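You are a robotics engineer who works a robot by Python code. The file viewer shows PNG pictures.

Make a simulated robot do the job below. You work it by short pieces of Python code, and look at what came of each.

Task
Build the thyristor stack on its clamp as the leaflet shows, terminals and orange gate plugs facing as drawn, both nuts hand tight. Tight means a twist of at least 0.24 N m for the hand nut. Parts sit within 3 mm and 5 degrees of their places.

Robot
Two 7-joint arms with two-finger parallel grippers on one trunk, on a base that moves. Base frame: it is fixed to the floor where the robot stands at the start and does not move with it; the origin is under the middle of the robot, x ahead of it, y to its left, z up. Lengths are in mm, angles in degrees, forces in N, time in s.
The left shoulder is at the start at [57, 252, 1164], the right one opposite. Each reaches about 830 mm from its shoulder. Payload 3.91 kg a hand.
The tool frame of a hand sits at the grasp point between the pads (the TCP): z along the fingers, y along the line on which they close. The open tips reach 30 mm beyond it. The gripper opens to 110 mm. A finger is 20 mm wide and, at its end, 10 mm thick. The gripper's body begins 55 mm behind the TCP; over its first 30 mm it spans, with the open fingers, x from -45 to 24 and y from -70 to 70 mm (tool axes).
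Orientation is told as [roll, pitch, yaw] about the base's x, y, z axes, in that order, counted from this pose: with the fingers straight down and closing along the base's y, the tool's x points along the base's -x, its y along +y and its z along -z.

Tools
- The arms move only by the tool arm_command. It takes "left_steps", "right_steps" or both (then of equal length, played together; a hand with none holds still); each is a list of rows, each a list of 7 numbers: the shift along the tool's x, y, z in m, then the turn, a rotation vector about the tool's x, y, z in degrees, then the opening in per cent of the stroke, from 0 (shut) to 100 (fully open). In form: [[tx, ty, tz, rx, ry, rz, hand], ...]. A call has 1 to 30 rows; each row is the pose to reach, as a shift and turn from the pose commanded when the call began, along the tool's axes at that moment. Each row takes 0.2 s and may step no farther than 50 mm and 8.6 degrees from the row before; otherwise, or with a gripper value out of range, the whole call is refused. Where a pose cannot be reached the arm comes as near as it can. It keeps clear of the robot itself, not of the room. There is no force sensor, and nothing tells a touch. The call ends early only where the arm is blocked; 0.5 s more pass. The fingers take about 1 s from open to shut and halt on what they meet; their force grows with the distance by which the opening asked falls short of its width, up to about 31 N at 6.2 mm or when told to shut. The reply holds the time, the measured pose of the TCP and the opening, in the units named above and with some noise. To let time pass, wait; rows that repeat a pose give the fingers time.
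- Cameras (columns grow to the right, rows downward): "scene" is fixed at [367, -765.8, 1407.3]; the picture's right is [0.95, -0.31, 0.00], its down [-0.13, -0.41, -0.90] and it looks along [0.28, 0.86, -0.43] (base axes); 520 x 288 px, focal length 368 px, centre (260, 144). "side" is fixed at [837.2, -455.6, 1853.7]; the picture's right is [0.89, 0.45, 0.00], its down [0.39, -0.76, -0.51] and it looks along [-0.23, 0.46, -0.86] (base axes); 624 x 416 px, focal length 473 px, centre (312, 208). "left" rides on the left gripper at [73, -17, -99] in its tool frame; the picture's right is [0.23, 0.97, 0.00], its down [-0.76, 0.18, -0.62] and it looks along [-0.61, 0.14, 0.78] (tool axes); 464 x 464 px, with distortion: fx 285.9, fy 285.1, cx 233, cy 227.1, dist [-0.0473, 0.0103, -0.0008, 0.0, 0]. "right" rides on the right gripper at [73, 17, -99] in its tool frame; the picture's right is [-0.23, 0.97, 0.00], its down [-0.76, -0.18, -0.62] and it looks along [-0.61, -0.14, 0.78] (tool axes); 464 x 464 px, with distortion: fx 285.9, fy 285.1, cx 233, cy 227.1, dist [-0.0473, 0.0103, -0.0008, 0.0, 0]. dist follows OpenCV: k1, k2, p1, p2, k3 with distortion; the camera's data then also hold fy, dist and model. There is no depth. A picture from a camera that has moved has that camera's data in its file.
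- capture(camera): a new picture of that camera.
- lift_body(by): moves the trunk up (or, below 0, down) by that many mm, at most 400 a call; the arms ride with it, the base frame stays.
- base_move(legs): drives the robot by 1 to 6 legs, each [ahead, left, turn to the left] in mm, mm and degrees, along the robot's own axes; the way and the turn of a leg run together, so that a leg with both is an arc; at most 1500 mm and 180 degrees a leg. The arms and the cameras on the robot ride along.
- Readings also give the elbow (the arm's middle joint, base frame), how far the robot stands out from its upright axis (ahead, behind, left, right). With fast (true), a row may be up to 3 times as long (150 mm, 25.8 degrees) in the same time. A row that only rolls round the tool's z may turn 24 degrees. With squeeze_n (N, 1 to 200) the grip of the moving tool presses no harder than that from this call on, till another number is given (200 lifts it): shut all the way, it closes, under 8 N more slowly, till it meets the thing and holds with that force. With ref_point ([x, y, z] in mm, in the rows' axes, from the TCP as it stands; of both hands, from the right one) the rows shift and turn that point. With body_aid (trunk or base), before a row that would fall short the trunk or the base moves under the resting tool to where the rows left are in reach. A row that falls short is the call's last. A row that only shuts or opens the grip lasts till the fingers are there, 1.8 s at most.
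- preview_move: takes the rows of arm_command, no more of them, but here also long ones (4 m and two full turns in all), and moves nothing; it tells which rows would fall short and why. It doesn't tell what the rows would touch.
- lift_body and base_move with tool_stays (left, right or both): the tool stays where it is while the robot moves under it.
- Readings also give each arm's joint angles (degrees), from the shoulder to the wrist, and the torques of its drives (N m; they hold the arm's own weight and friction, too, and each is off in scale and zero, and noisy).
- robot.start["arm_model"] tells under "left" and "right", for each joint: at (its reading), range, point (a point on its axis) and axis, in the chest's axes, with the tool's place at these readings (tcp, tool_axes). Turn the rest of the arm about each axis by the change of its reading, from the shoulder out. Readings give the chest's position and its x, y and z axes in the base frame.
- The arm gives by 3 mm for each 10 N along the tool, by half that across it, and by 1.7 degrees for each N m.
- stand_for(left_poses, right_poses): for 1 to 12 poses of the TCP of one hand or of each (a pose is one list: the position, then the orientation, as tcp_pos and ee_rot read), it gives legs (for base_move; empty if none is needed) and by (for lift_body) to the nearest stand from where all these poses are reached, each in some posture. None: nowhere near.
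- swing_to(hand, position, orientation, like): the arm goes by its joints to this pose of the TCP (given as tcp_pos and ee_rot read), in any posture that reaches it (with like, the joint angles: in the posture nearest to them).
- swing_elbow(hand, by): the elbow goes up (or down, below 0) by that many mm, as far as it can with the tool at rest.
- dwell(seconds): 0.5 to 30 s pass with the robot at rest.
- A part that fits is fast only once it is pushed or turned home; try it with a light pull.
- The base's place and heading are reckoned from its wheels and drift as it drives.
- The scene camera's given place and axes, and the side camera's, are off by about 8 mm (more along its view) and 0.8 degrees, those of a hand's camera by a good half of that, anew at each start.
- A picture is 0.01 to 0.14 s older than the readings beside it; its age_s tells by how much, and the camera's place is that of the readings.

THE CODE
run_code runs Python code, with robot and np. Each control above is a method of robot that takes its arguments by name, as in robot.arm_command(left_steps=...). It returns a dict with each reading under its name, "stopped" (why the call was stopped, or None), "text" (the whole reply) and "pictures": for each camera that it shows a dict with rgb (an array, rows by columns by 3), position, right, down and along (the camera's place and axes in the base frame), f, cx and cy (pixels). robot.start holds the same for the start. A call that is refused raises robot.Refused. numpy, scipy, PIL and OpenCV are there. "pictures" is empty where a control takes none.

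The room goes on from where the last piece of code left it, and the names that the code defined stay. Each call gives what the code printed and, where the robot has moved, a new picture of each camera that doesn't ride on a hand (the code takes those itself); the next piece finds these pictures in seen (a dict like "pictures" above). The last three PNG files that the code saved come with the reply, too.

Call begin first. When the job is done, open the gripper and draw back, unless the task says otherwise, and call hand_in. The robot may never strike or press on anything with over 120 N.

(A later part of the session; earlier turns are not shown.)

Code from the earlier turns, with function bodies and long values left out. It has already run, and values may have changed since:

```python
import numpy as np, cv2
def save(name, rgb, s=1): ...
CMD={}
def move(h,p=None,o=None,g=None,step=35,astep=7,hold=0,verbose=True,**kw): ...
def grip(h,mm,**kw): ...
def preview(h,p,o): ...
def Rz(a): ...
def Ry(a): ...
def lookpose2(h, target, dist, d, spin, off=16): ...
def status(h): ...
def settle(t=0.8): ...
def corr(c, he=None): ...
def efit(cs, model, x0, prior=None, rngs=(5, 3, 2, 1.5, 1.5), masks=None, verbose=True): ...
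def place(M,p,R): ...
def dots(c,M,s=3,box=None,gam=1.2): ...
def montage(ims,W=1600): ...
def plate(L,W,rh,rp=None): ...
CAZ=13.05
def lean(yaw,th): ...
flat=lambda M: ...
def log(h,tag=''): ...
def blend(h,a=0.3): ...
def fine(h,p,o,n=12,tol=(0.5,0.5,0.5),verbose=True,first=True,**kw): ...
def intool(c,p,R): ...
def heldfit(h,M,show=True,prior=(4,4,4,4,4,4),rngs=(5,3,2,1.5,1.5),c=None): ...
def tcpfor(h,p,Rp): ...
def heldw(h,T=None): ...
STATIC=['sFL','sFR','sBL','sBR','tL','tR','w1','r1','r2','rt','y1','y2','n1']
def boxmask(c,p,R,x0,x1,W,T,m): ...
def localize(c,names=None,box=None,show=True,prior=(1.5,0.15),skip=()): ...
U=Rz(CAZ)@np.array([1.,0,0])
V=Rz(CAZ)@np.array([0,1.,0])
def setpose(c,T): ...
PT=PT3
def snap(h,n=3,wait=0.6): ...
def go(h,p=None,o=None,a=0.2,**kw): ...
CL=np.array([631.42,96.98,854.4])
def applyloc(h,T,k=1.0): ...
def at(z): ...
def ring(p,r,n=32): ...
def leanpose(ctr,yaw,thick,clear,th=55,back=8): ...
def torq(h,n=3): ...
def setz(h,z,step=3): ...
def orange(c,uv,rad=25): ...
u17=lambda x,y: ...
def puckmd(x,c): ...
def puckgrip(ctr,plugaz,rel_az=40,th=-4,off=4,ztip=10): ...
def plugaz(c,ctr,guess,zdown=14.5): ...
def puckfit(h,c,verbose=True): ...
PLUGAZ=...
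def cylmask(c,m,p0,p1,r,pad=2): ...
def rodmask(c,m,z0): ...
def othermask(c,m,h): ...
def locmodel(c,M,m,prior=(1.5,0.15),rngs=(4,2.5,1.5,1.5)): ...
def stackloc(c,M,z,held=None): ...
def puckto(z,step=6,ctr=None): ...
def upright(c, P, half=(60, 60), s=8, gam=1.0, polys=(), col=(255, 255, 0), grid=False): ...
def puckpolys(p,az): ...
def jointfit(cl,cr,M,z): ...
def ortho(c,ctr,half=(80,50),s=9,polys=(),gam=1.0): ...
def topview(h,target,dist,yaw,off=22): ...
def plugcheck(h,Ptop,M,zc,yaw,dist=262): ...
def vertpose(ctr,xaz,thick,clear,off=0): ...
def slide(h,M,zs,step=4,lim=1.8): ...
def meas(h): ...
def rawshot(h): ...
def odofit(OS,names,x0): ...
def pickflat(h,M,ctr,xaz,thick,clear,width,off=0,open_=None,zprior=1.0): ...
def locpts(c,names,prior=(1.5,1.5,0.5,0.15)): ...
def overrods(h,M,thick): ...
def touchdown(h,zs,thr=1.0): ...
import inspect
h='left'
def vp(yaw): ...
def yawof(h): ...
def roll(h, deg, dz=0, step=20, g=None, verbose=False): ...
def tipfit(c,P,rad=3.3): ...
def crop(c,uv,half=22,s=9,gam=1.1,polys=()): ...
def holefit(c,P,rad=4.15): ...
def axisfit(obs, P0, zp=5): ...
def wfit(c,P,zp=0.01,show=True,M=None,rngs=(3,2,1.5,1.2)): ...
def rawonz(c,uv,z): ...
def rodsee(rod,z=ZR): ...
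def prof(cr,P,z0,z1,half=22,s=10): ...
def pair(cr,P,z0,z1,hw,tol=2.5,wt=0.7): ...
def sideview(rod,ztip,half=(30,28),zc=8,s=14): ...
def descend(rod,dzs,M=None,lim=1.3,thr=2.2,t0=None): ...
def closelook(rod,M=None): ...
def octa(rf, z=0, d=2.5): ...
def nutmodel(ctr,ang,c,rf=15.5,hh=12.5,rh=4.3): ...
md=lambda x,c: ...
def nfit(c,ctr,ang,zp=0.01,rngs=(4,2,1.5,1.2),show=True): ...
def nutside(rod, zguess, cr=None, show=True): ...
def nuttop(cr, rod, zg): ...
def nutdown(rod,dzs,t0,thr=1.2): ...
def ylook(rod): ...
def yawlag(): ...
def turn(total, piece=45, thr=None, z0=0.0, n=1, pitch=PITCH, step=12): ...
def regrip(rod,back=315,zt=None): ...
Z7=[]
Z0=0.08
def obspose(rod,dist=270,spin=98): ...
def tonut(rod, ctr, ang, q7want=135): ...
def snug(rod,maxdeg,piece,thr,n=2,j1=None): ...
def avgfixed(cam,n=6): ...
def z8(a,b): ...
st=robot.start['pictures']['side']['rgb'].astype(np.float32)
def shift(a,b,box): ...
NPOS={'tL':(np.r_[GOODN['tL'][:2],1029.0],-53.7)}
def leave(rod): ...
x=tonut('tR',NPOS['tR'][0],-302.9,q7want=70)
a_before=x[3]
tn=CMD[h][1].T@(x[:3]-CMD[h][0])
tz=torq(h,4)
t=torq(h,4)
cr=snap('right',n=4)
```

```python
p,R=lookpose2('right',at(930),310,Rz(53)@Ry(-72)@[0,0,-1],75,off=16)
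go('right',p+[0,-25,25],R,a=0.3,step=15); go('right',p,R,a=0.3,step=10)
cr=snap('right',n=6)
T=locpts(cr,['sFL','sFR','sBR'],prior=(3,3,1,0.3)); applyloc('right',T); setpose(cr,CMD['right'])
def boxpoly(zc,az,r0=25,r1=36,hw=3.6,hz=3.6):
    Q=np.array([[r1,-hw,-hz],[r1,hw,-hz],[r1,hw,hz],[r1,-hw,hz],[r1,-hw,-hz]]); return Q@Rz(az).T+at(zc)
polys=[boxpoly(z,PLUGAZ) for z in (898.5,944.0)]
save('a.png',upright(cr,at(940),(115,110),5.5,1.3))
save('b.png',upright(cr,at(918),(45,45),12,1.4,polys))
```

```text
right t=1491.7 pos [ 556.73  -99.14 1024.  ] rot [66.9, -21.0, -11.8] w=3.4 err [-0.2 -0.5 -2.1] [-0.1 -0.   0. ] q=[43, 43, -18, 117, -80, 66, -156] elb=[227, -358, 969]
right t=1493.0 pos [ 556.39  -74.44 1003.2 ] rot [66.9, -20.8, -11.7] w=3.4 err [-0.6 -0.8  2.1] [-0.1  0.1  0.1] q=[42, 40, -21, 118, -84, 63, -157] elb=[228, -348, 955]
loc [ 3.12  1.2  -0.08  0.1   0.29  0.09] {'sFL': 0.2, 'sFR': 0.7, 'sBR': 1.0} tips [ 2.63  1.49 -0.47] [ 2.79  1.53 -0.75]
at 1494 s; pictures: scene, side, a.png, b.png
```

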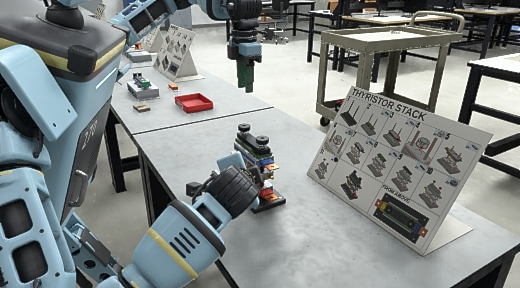

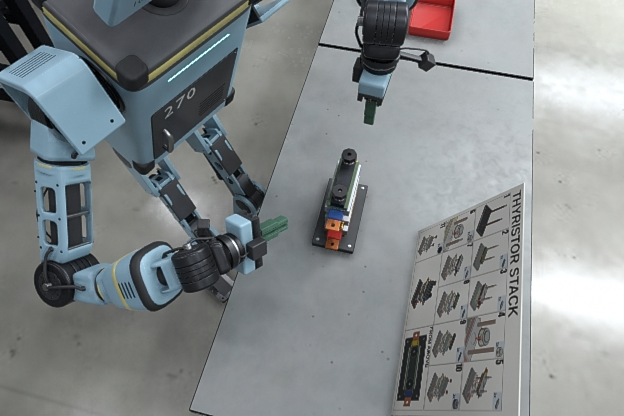

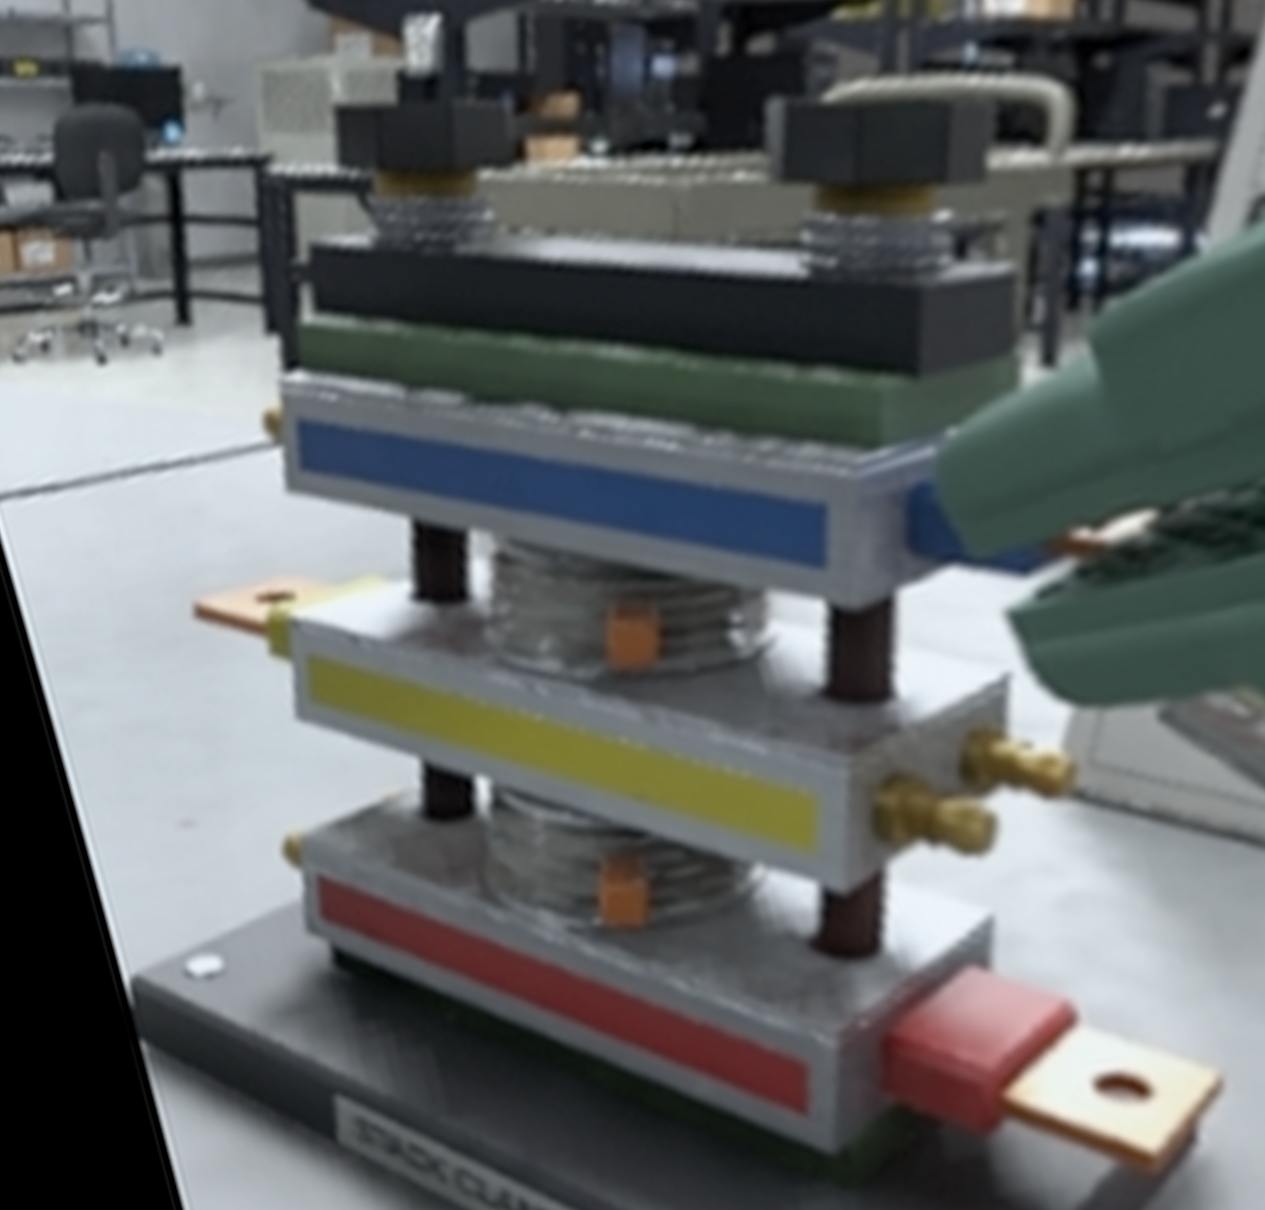

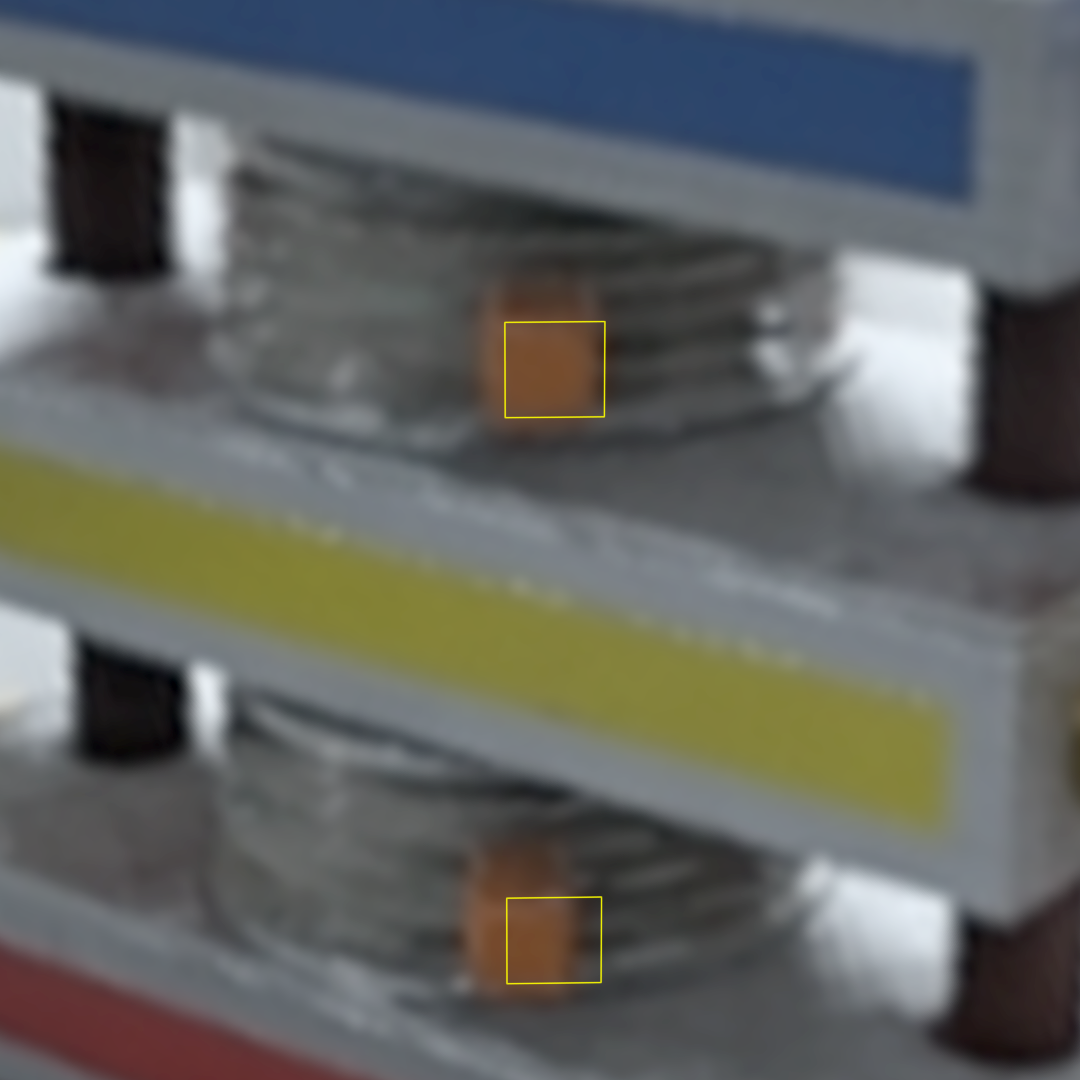

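```python
o=corr(cr)['position']; azc=np.degrees(np.arctan2(*(o[:2]-CL[:2])[::-1]))%360; print('camera azimuth from axis',azc)
for nm,z in (('upper',944.0),('lower',898.5)):
    rl=pair(cr,np.r_[PT['tL'][:2],z],z-9,z-5,5.5,tol=3,wt=0.7); rr=pair(cr,np.r_[PT['tR'][:2],z],z-8,z-3,5.5,tol=3,wt=0.7)
    xs,g,im,r=prof(cr,at(z),z-3,z+1,half=32); L=xs[np.argmax(g*(np.abs(xs+25.5)<3))]; Rr=xs[np.argmax(g*(np.abs(xs-25.5)<3))]
    Pp=at(z)+35*(Rz(azc)@[1,0,0]); pl=pair(cr,Pp,z-3,z+2,4.0,tol=4,wt=0.8)
    ctr=(L+Rr)/2
    print(nm,'rods off',rl[:2],rr[:2],'puck edges',round(L,1),round(Rr,1),'centre',round(ctr,2),'plug',pl[:2],'angle from front',round(azc+np.degrees((pl[0]-ctr*(1-35/300))/35)-193.05,1))
# heights
polys=[np.array([at(z)+s*66*V-uu*U for s in(1,-1)]) for z,uu in ((1002,15),(988.5,20),(978.5,25),(932.8,25),(886.5,25))]
save('a.png',upright(cr,at(940),(115,110),5.5,1.3,polys))
```

```text
camera azimuth from axis 231.39907002358225
upper rods off [-0.5  5.7] [-0.15  5.75] puck edges -25.8 24.1 centre -0.85 plug [-0.05  4.05] angle from front 39.5
lower rods off [-0.25  5.65] [0.1 5.7] puck edges -26.4 23.2 centre -1.6 plug [-1.75  3.95] angle from front 37.8
at 1494 s; pictures: a.png
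```

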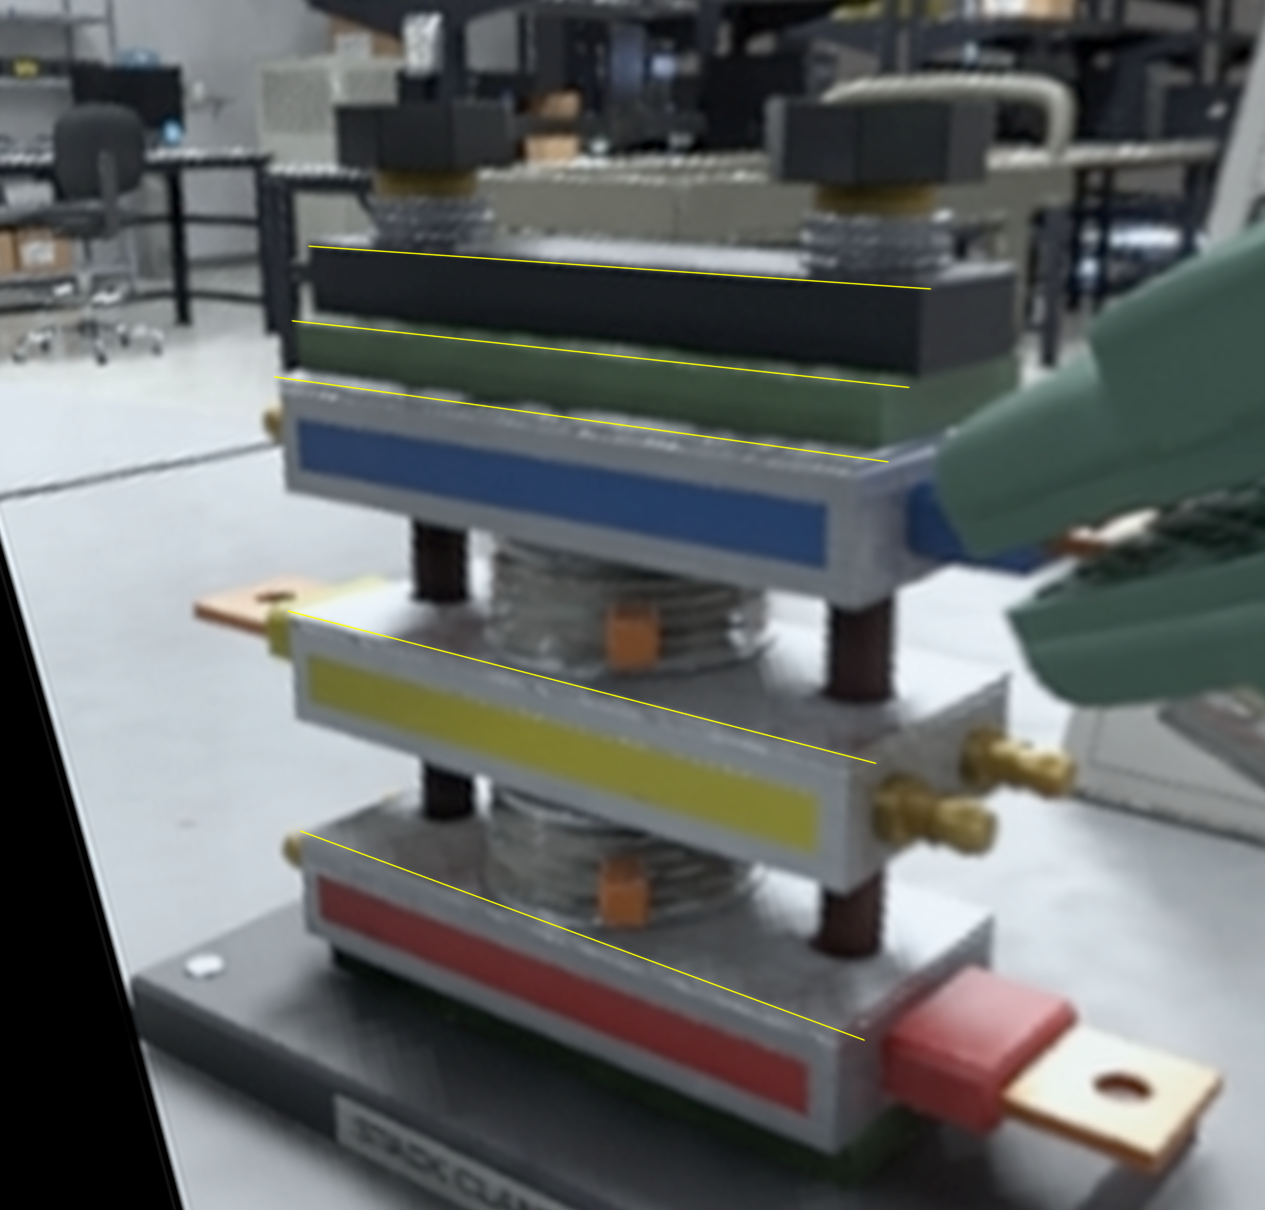

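```python
p,R=CMD['right']; preview('right',p+[-15,-90,70],R); preview('left',[590,330,1170],CMD['left'][1])
go('right',p+[-15,-90,70],R,step=20); grip('right',110)
go('left',[590,330,1170],CMD['left'][1],step=25); grip('left',110)
settle(2.0)
cr=snap('right',n=4); save('a.png',upright(cr,at(935),(130,125),4,1.3))
fs=avgfixed('side'); print('base vs start',shift(st,fs,(345,240,358,258)),'leaflet vs start',shift(st,fs,(400,300,440,340)))
save('b.png',cv2.resize(np.clip(fs,0,255).astype(np.uint8),None,fx=2,fy=2,interpolation=cv2.INTER_CUBIC))
```

```text
every row is in reach
every row is in reach
right t=1495.3 pos [ 542.86 -165.27 1071.8 ] rot [66.9, -20.8, -11.7] w=3.4 err [ 4.   0.  -0.5] [0.1 0.4 0.2] q=[44, 50, -8, 115, -68, 72, -159] elb=[208, -388, 1000]
right t=1496.6 pos [ 542.76 -165.27 1071.8 ] rot [66.9, -20.8, -11.7] w=110.0 err [ 3.1  0.  -0.4] [0.  0.3 0.2] q=[44, 50, -8, 115, -68, 72, -159] elb=[208, -388, 1000]
left t=1498.4 pos [ 588.49  329.02 1170.1 ] rot [-0.3, 0.0, -171.1] w=41.6 err [-1.5 -1.   0.1] [0.2 0.1 0. ] q=[155, 56, -110, 117, -62, 94, 78] elb=[454, 600, 1322]
left t=1499.6 pos [ 588.39  329.42 1170.1 ] rot [-0.3, 0.0, -171.1] w=109.9 err [-1.3 -0.4  0.1] [0.2 0.1 0. ] q=[155, 56, -110, 117, -62, 95, 78] elb=[452, 599, 1322]
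base vs start (array([-0.02, -0.03], dtype=float32), 0.994) leaflet vs start (array([ 0.03, -0.11], dtype=float32), 0.98)
at 1502 s; pictures: scene, side, a.png, b.png
```

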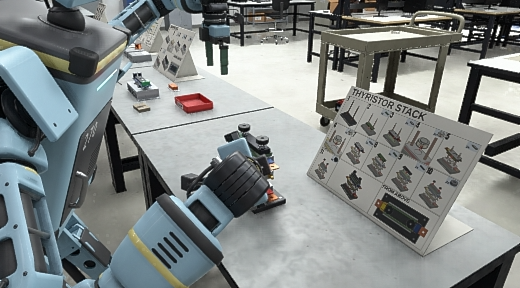

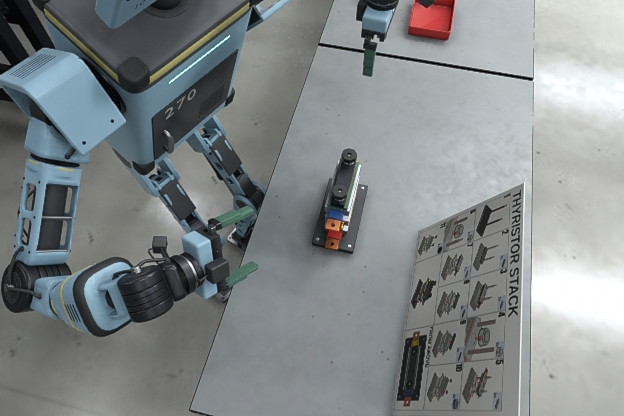

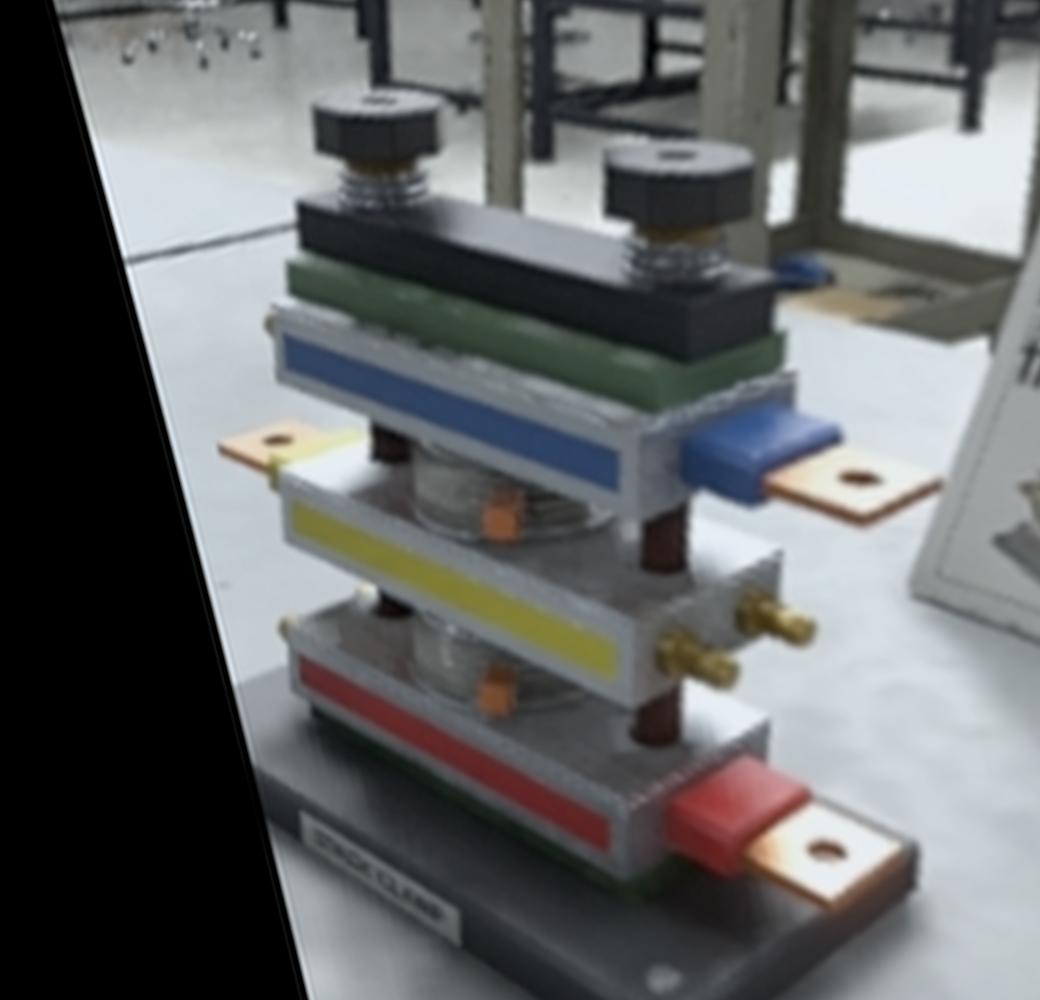

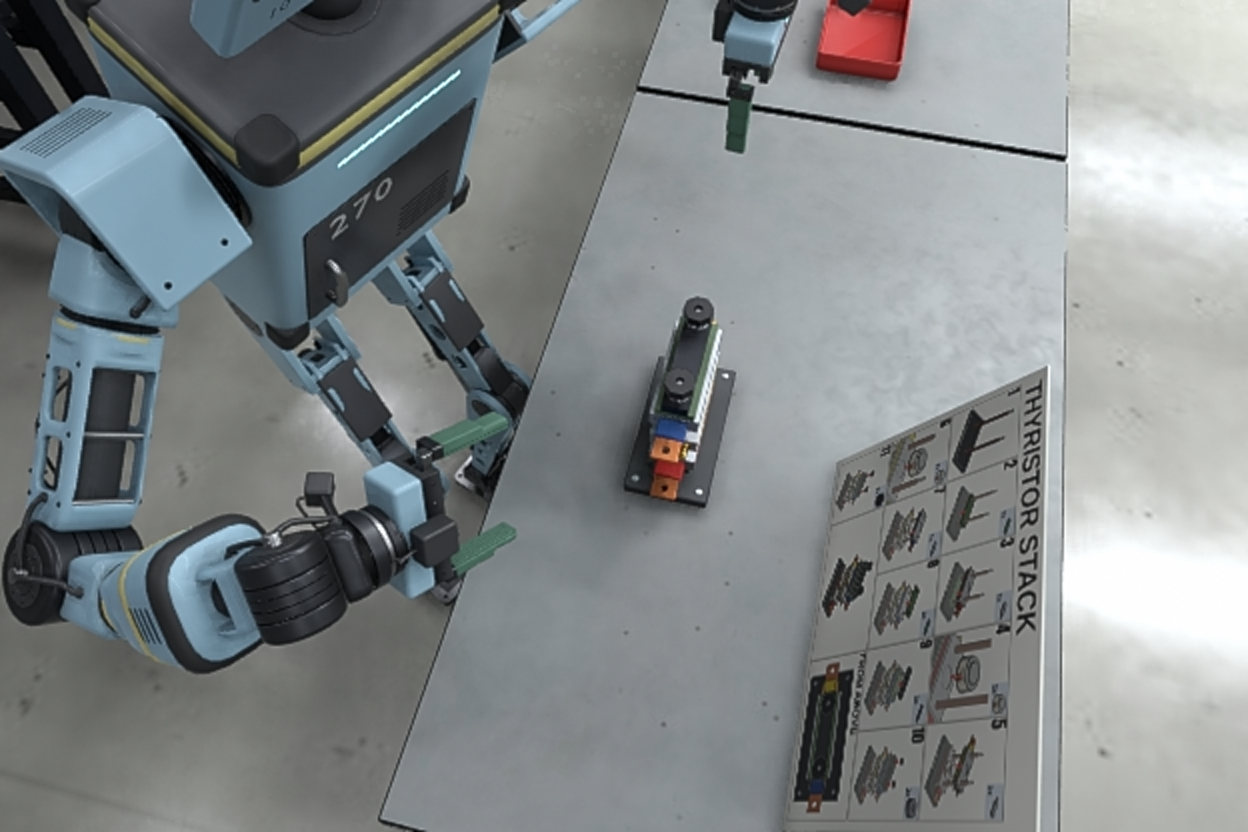

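Request:
hand_in()

```text
Handed in.
```

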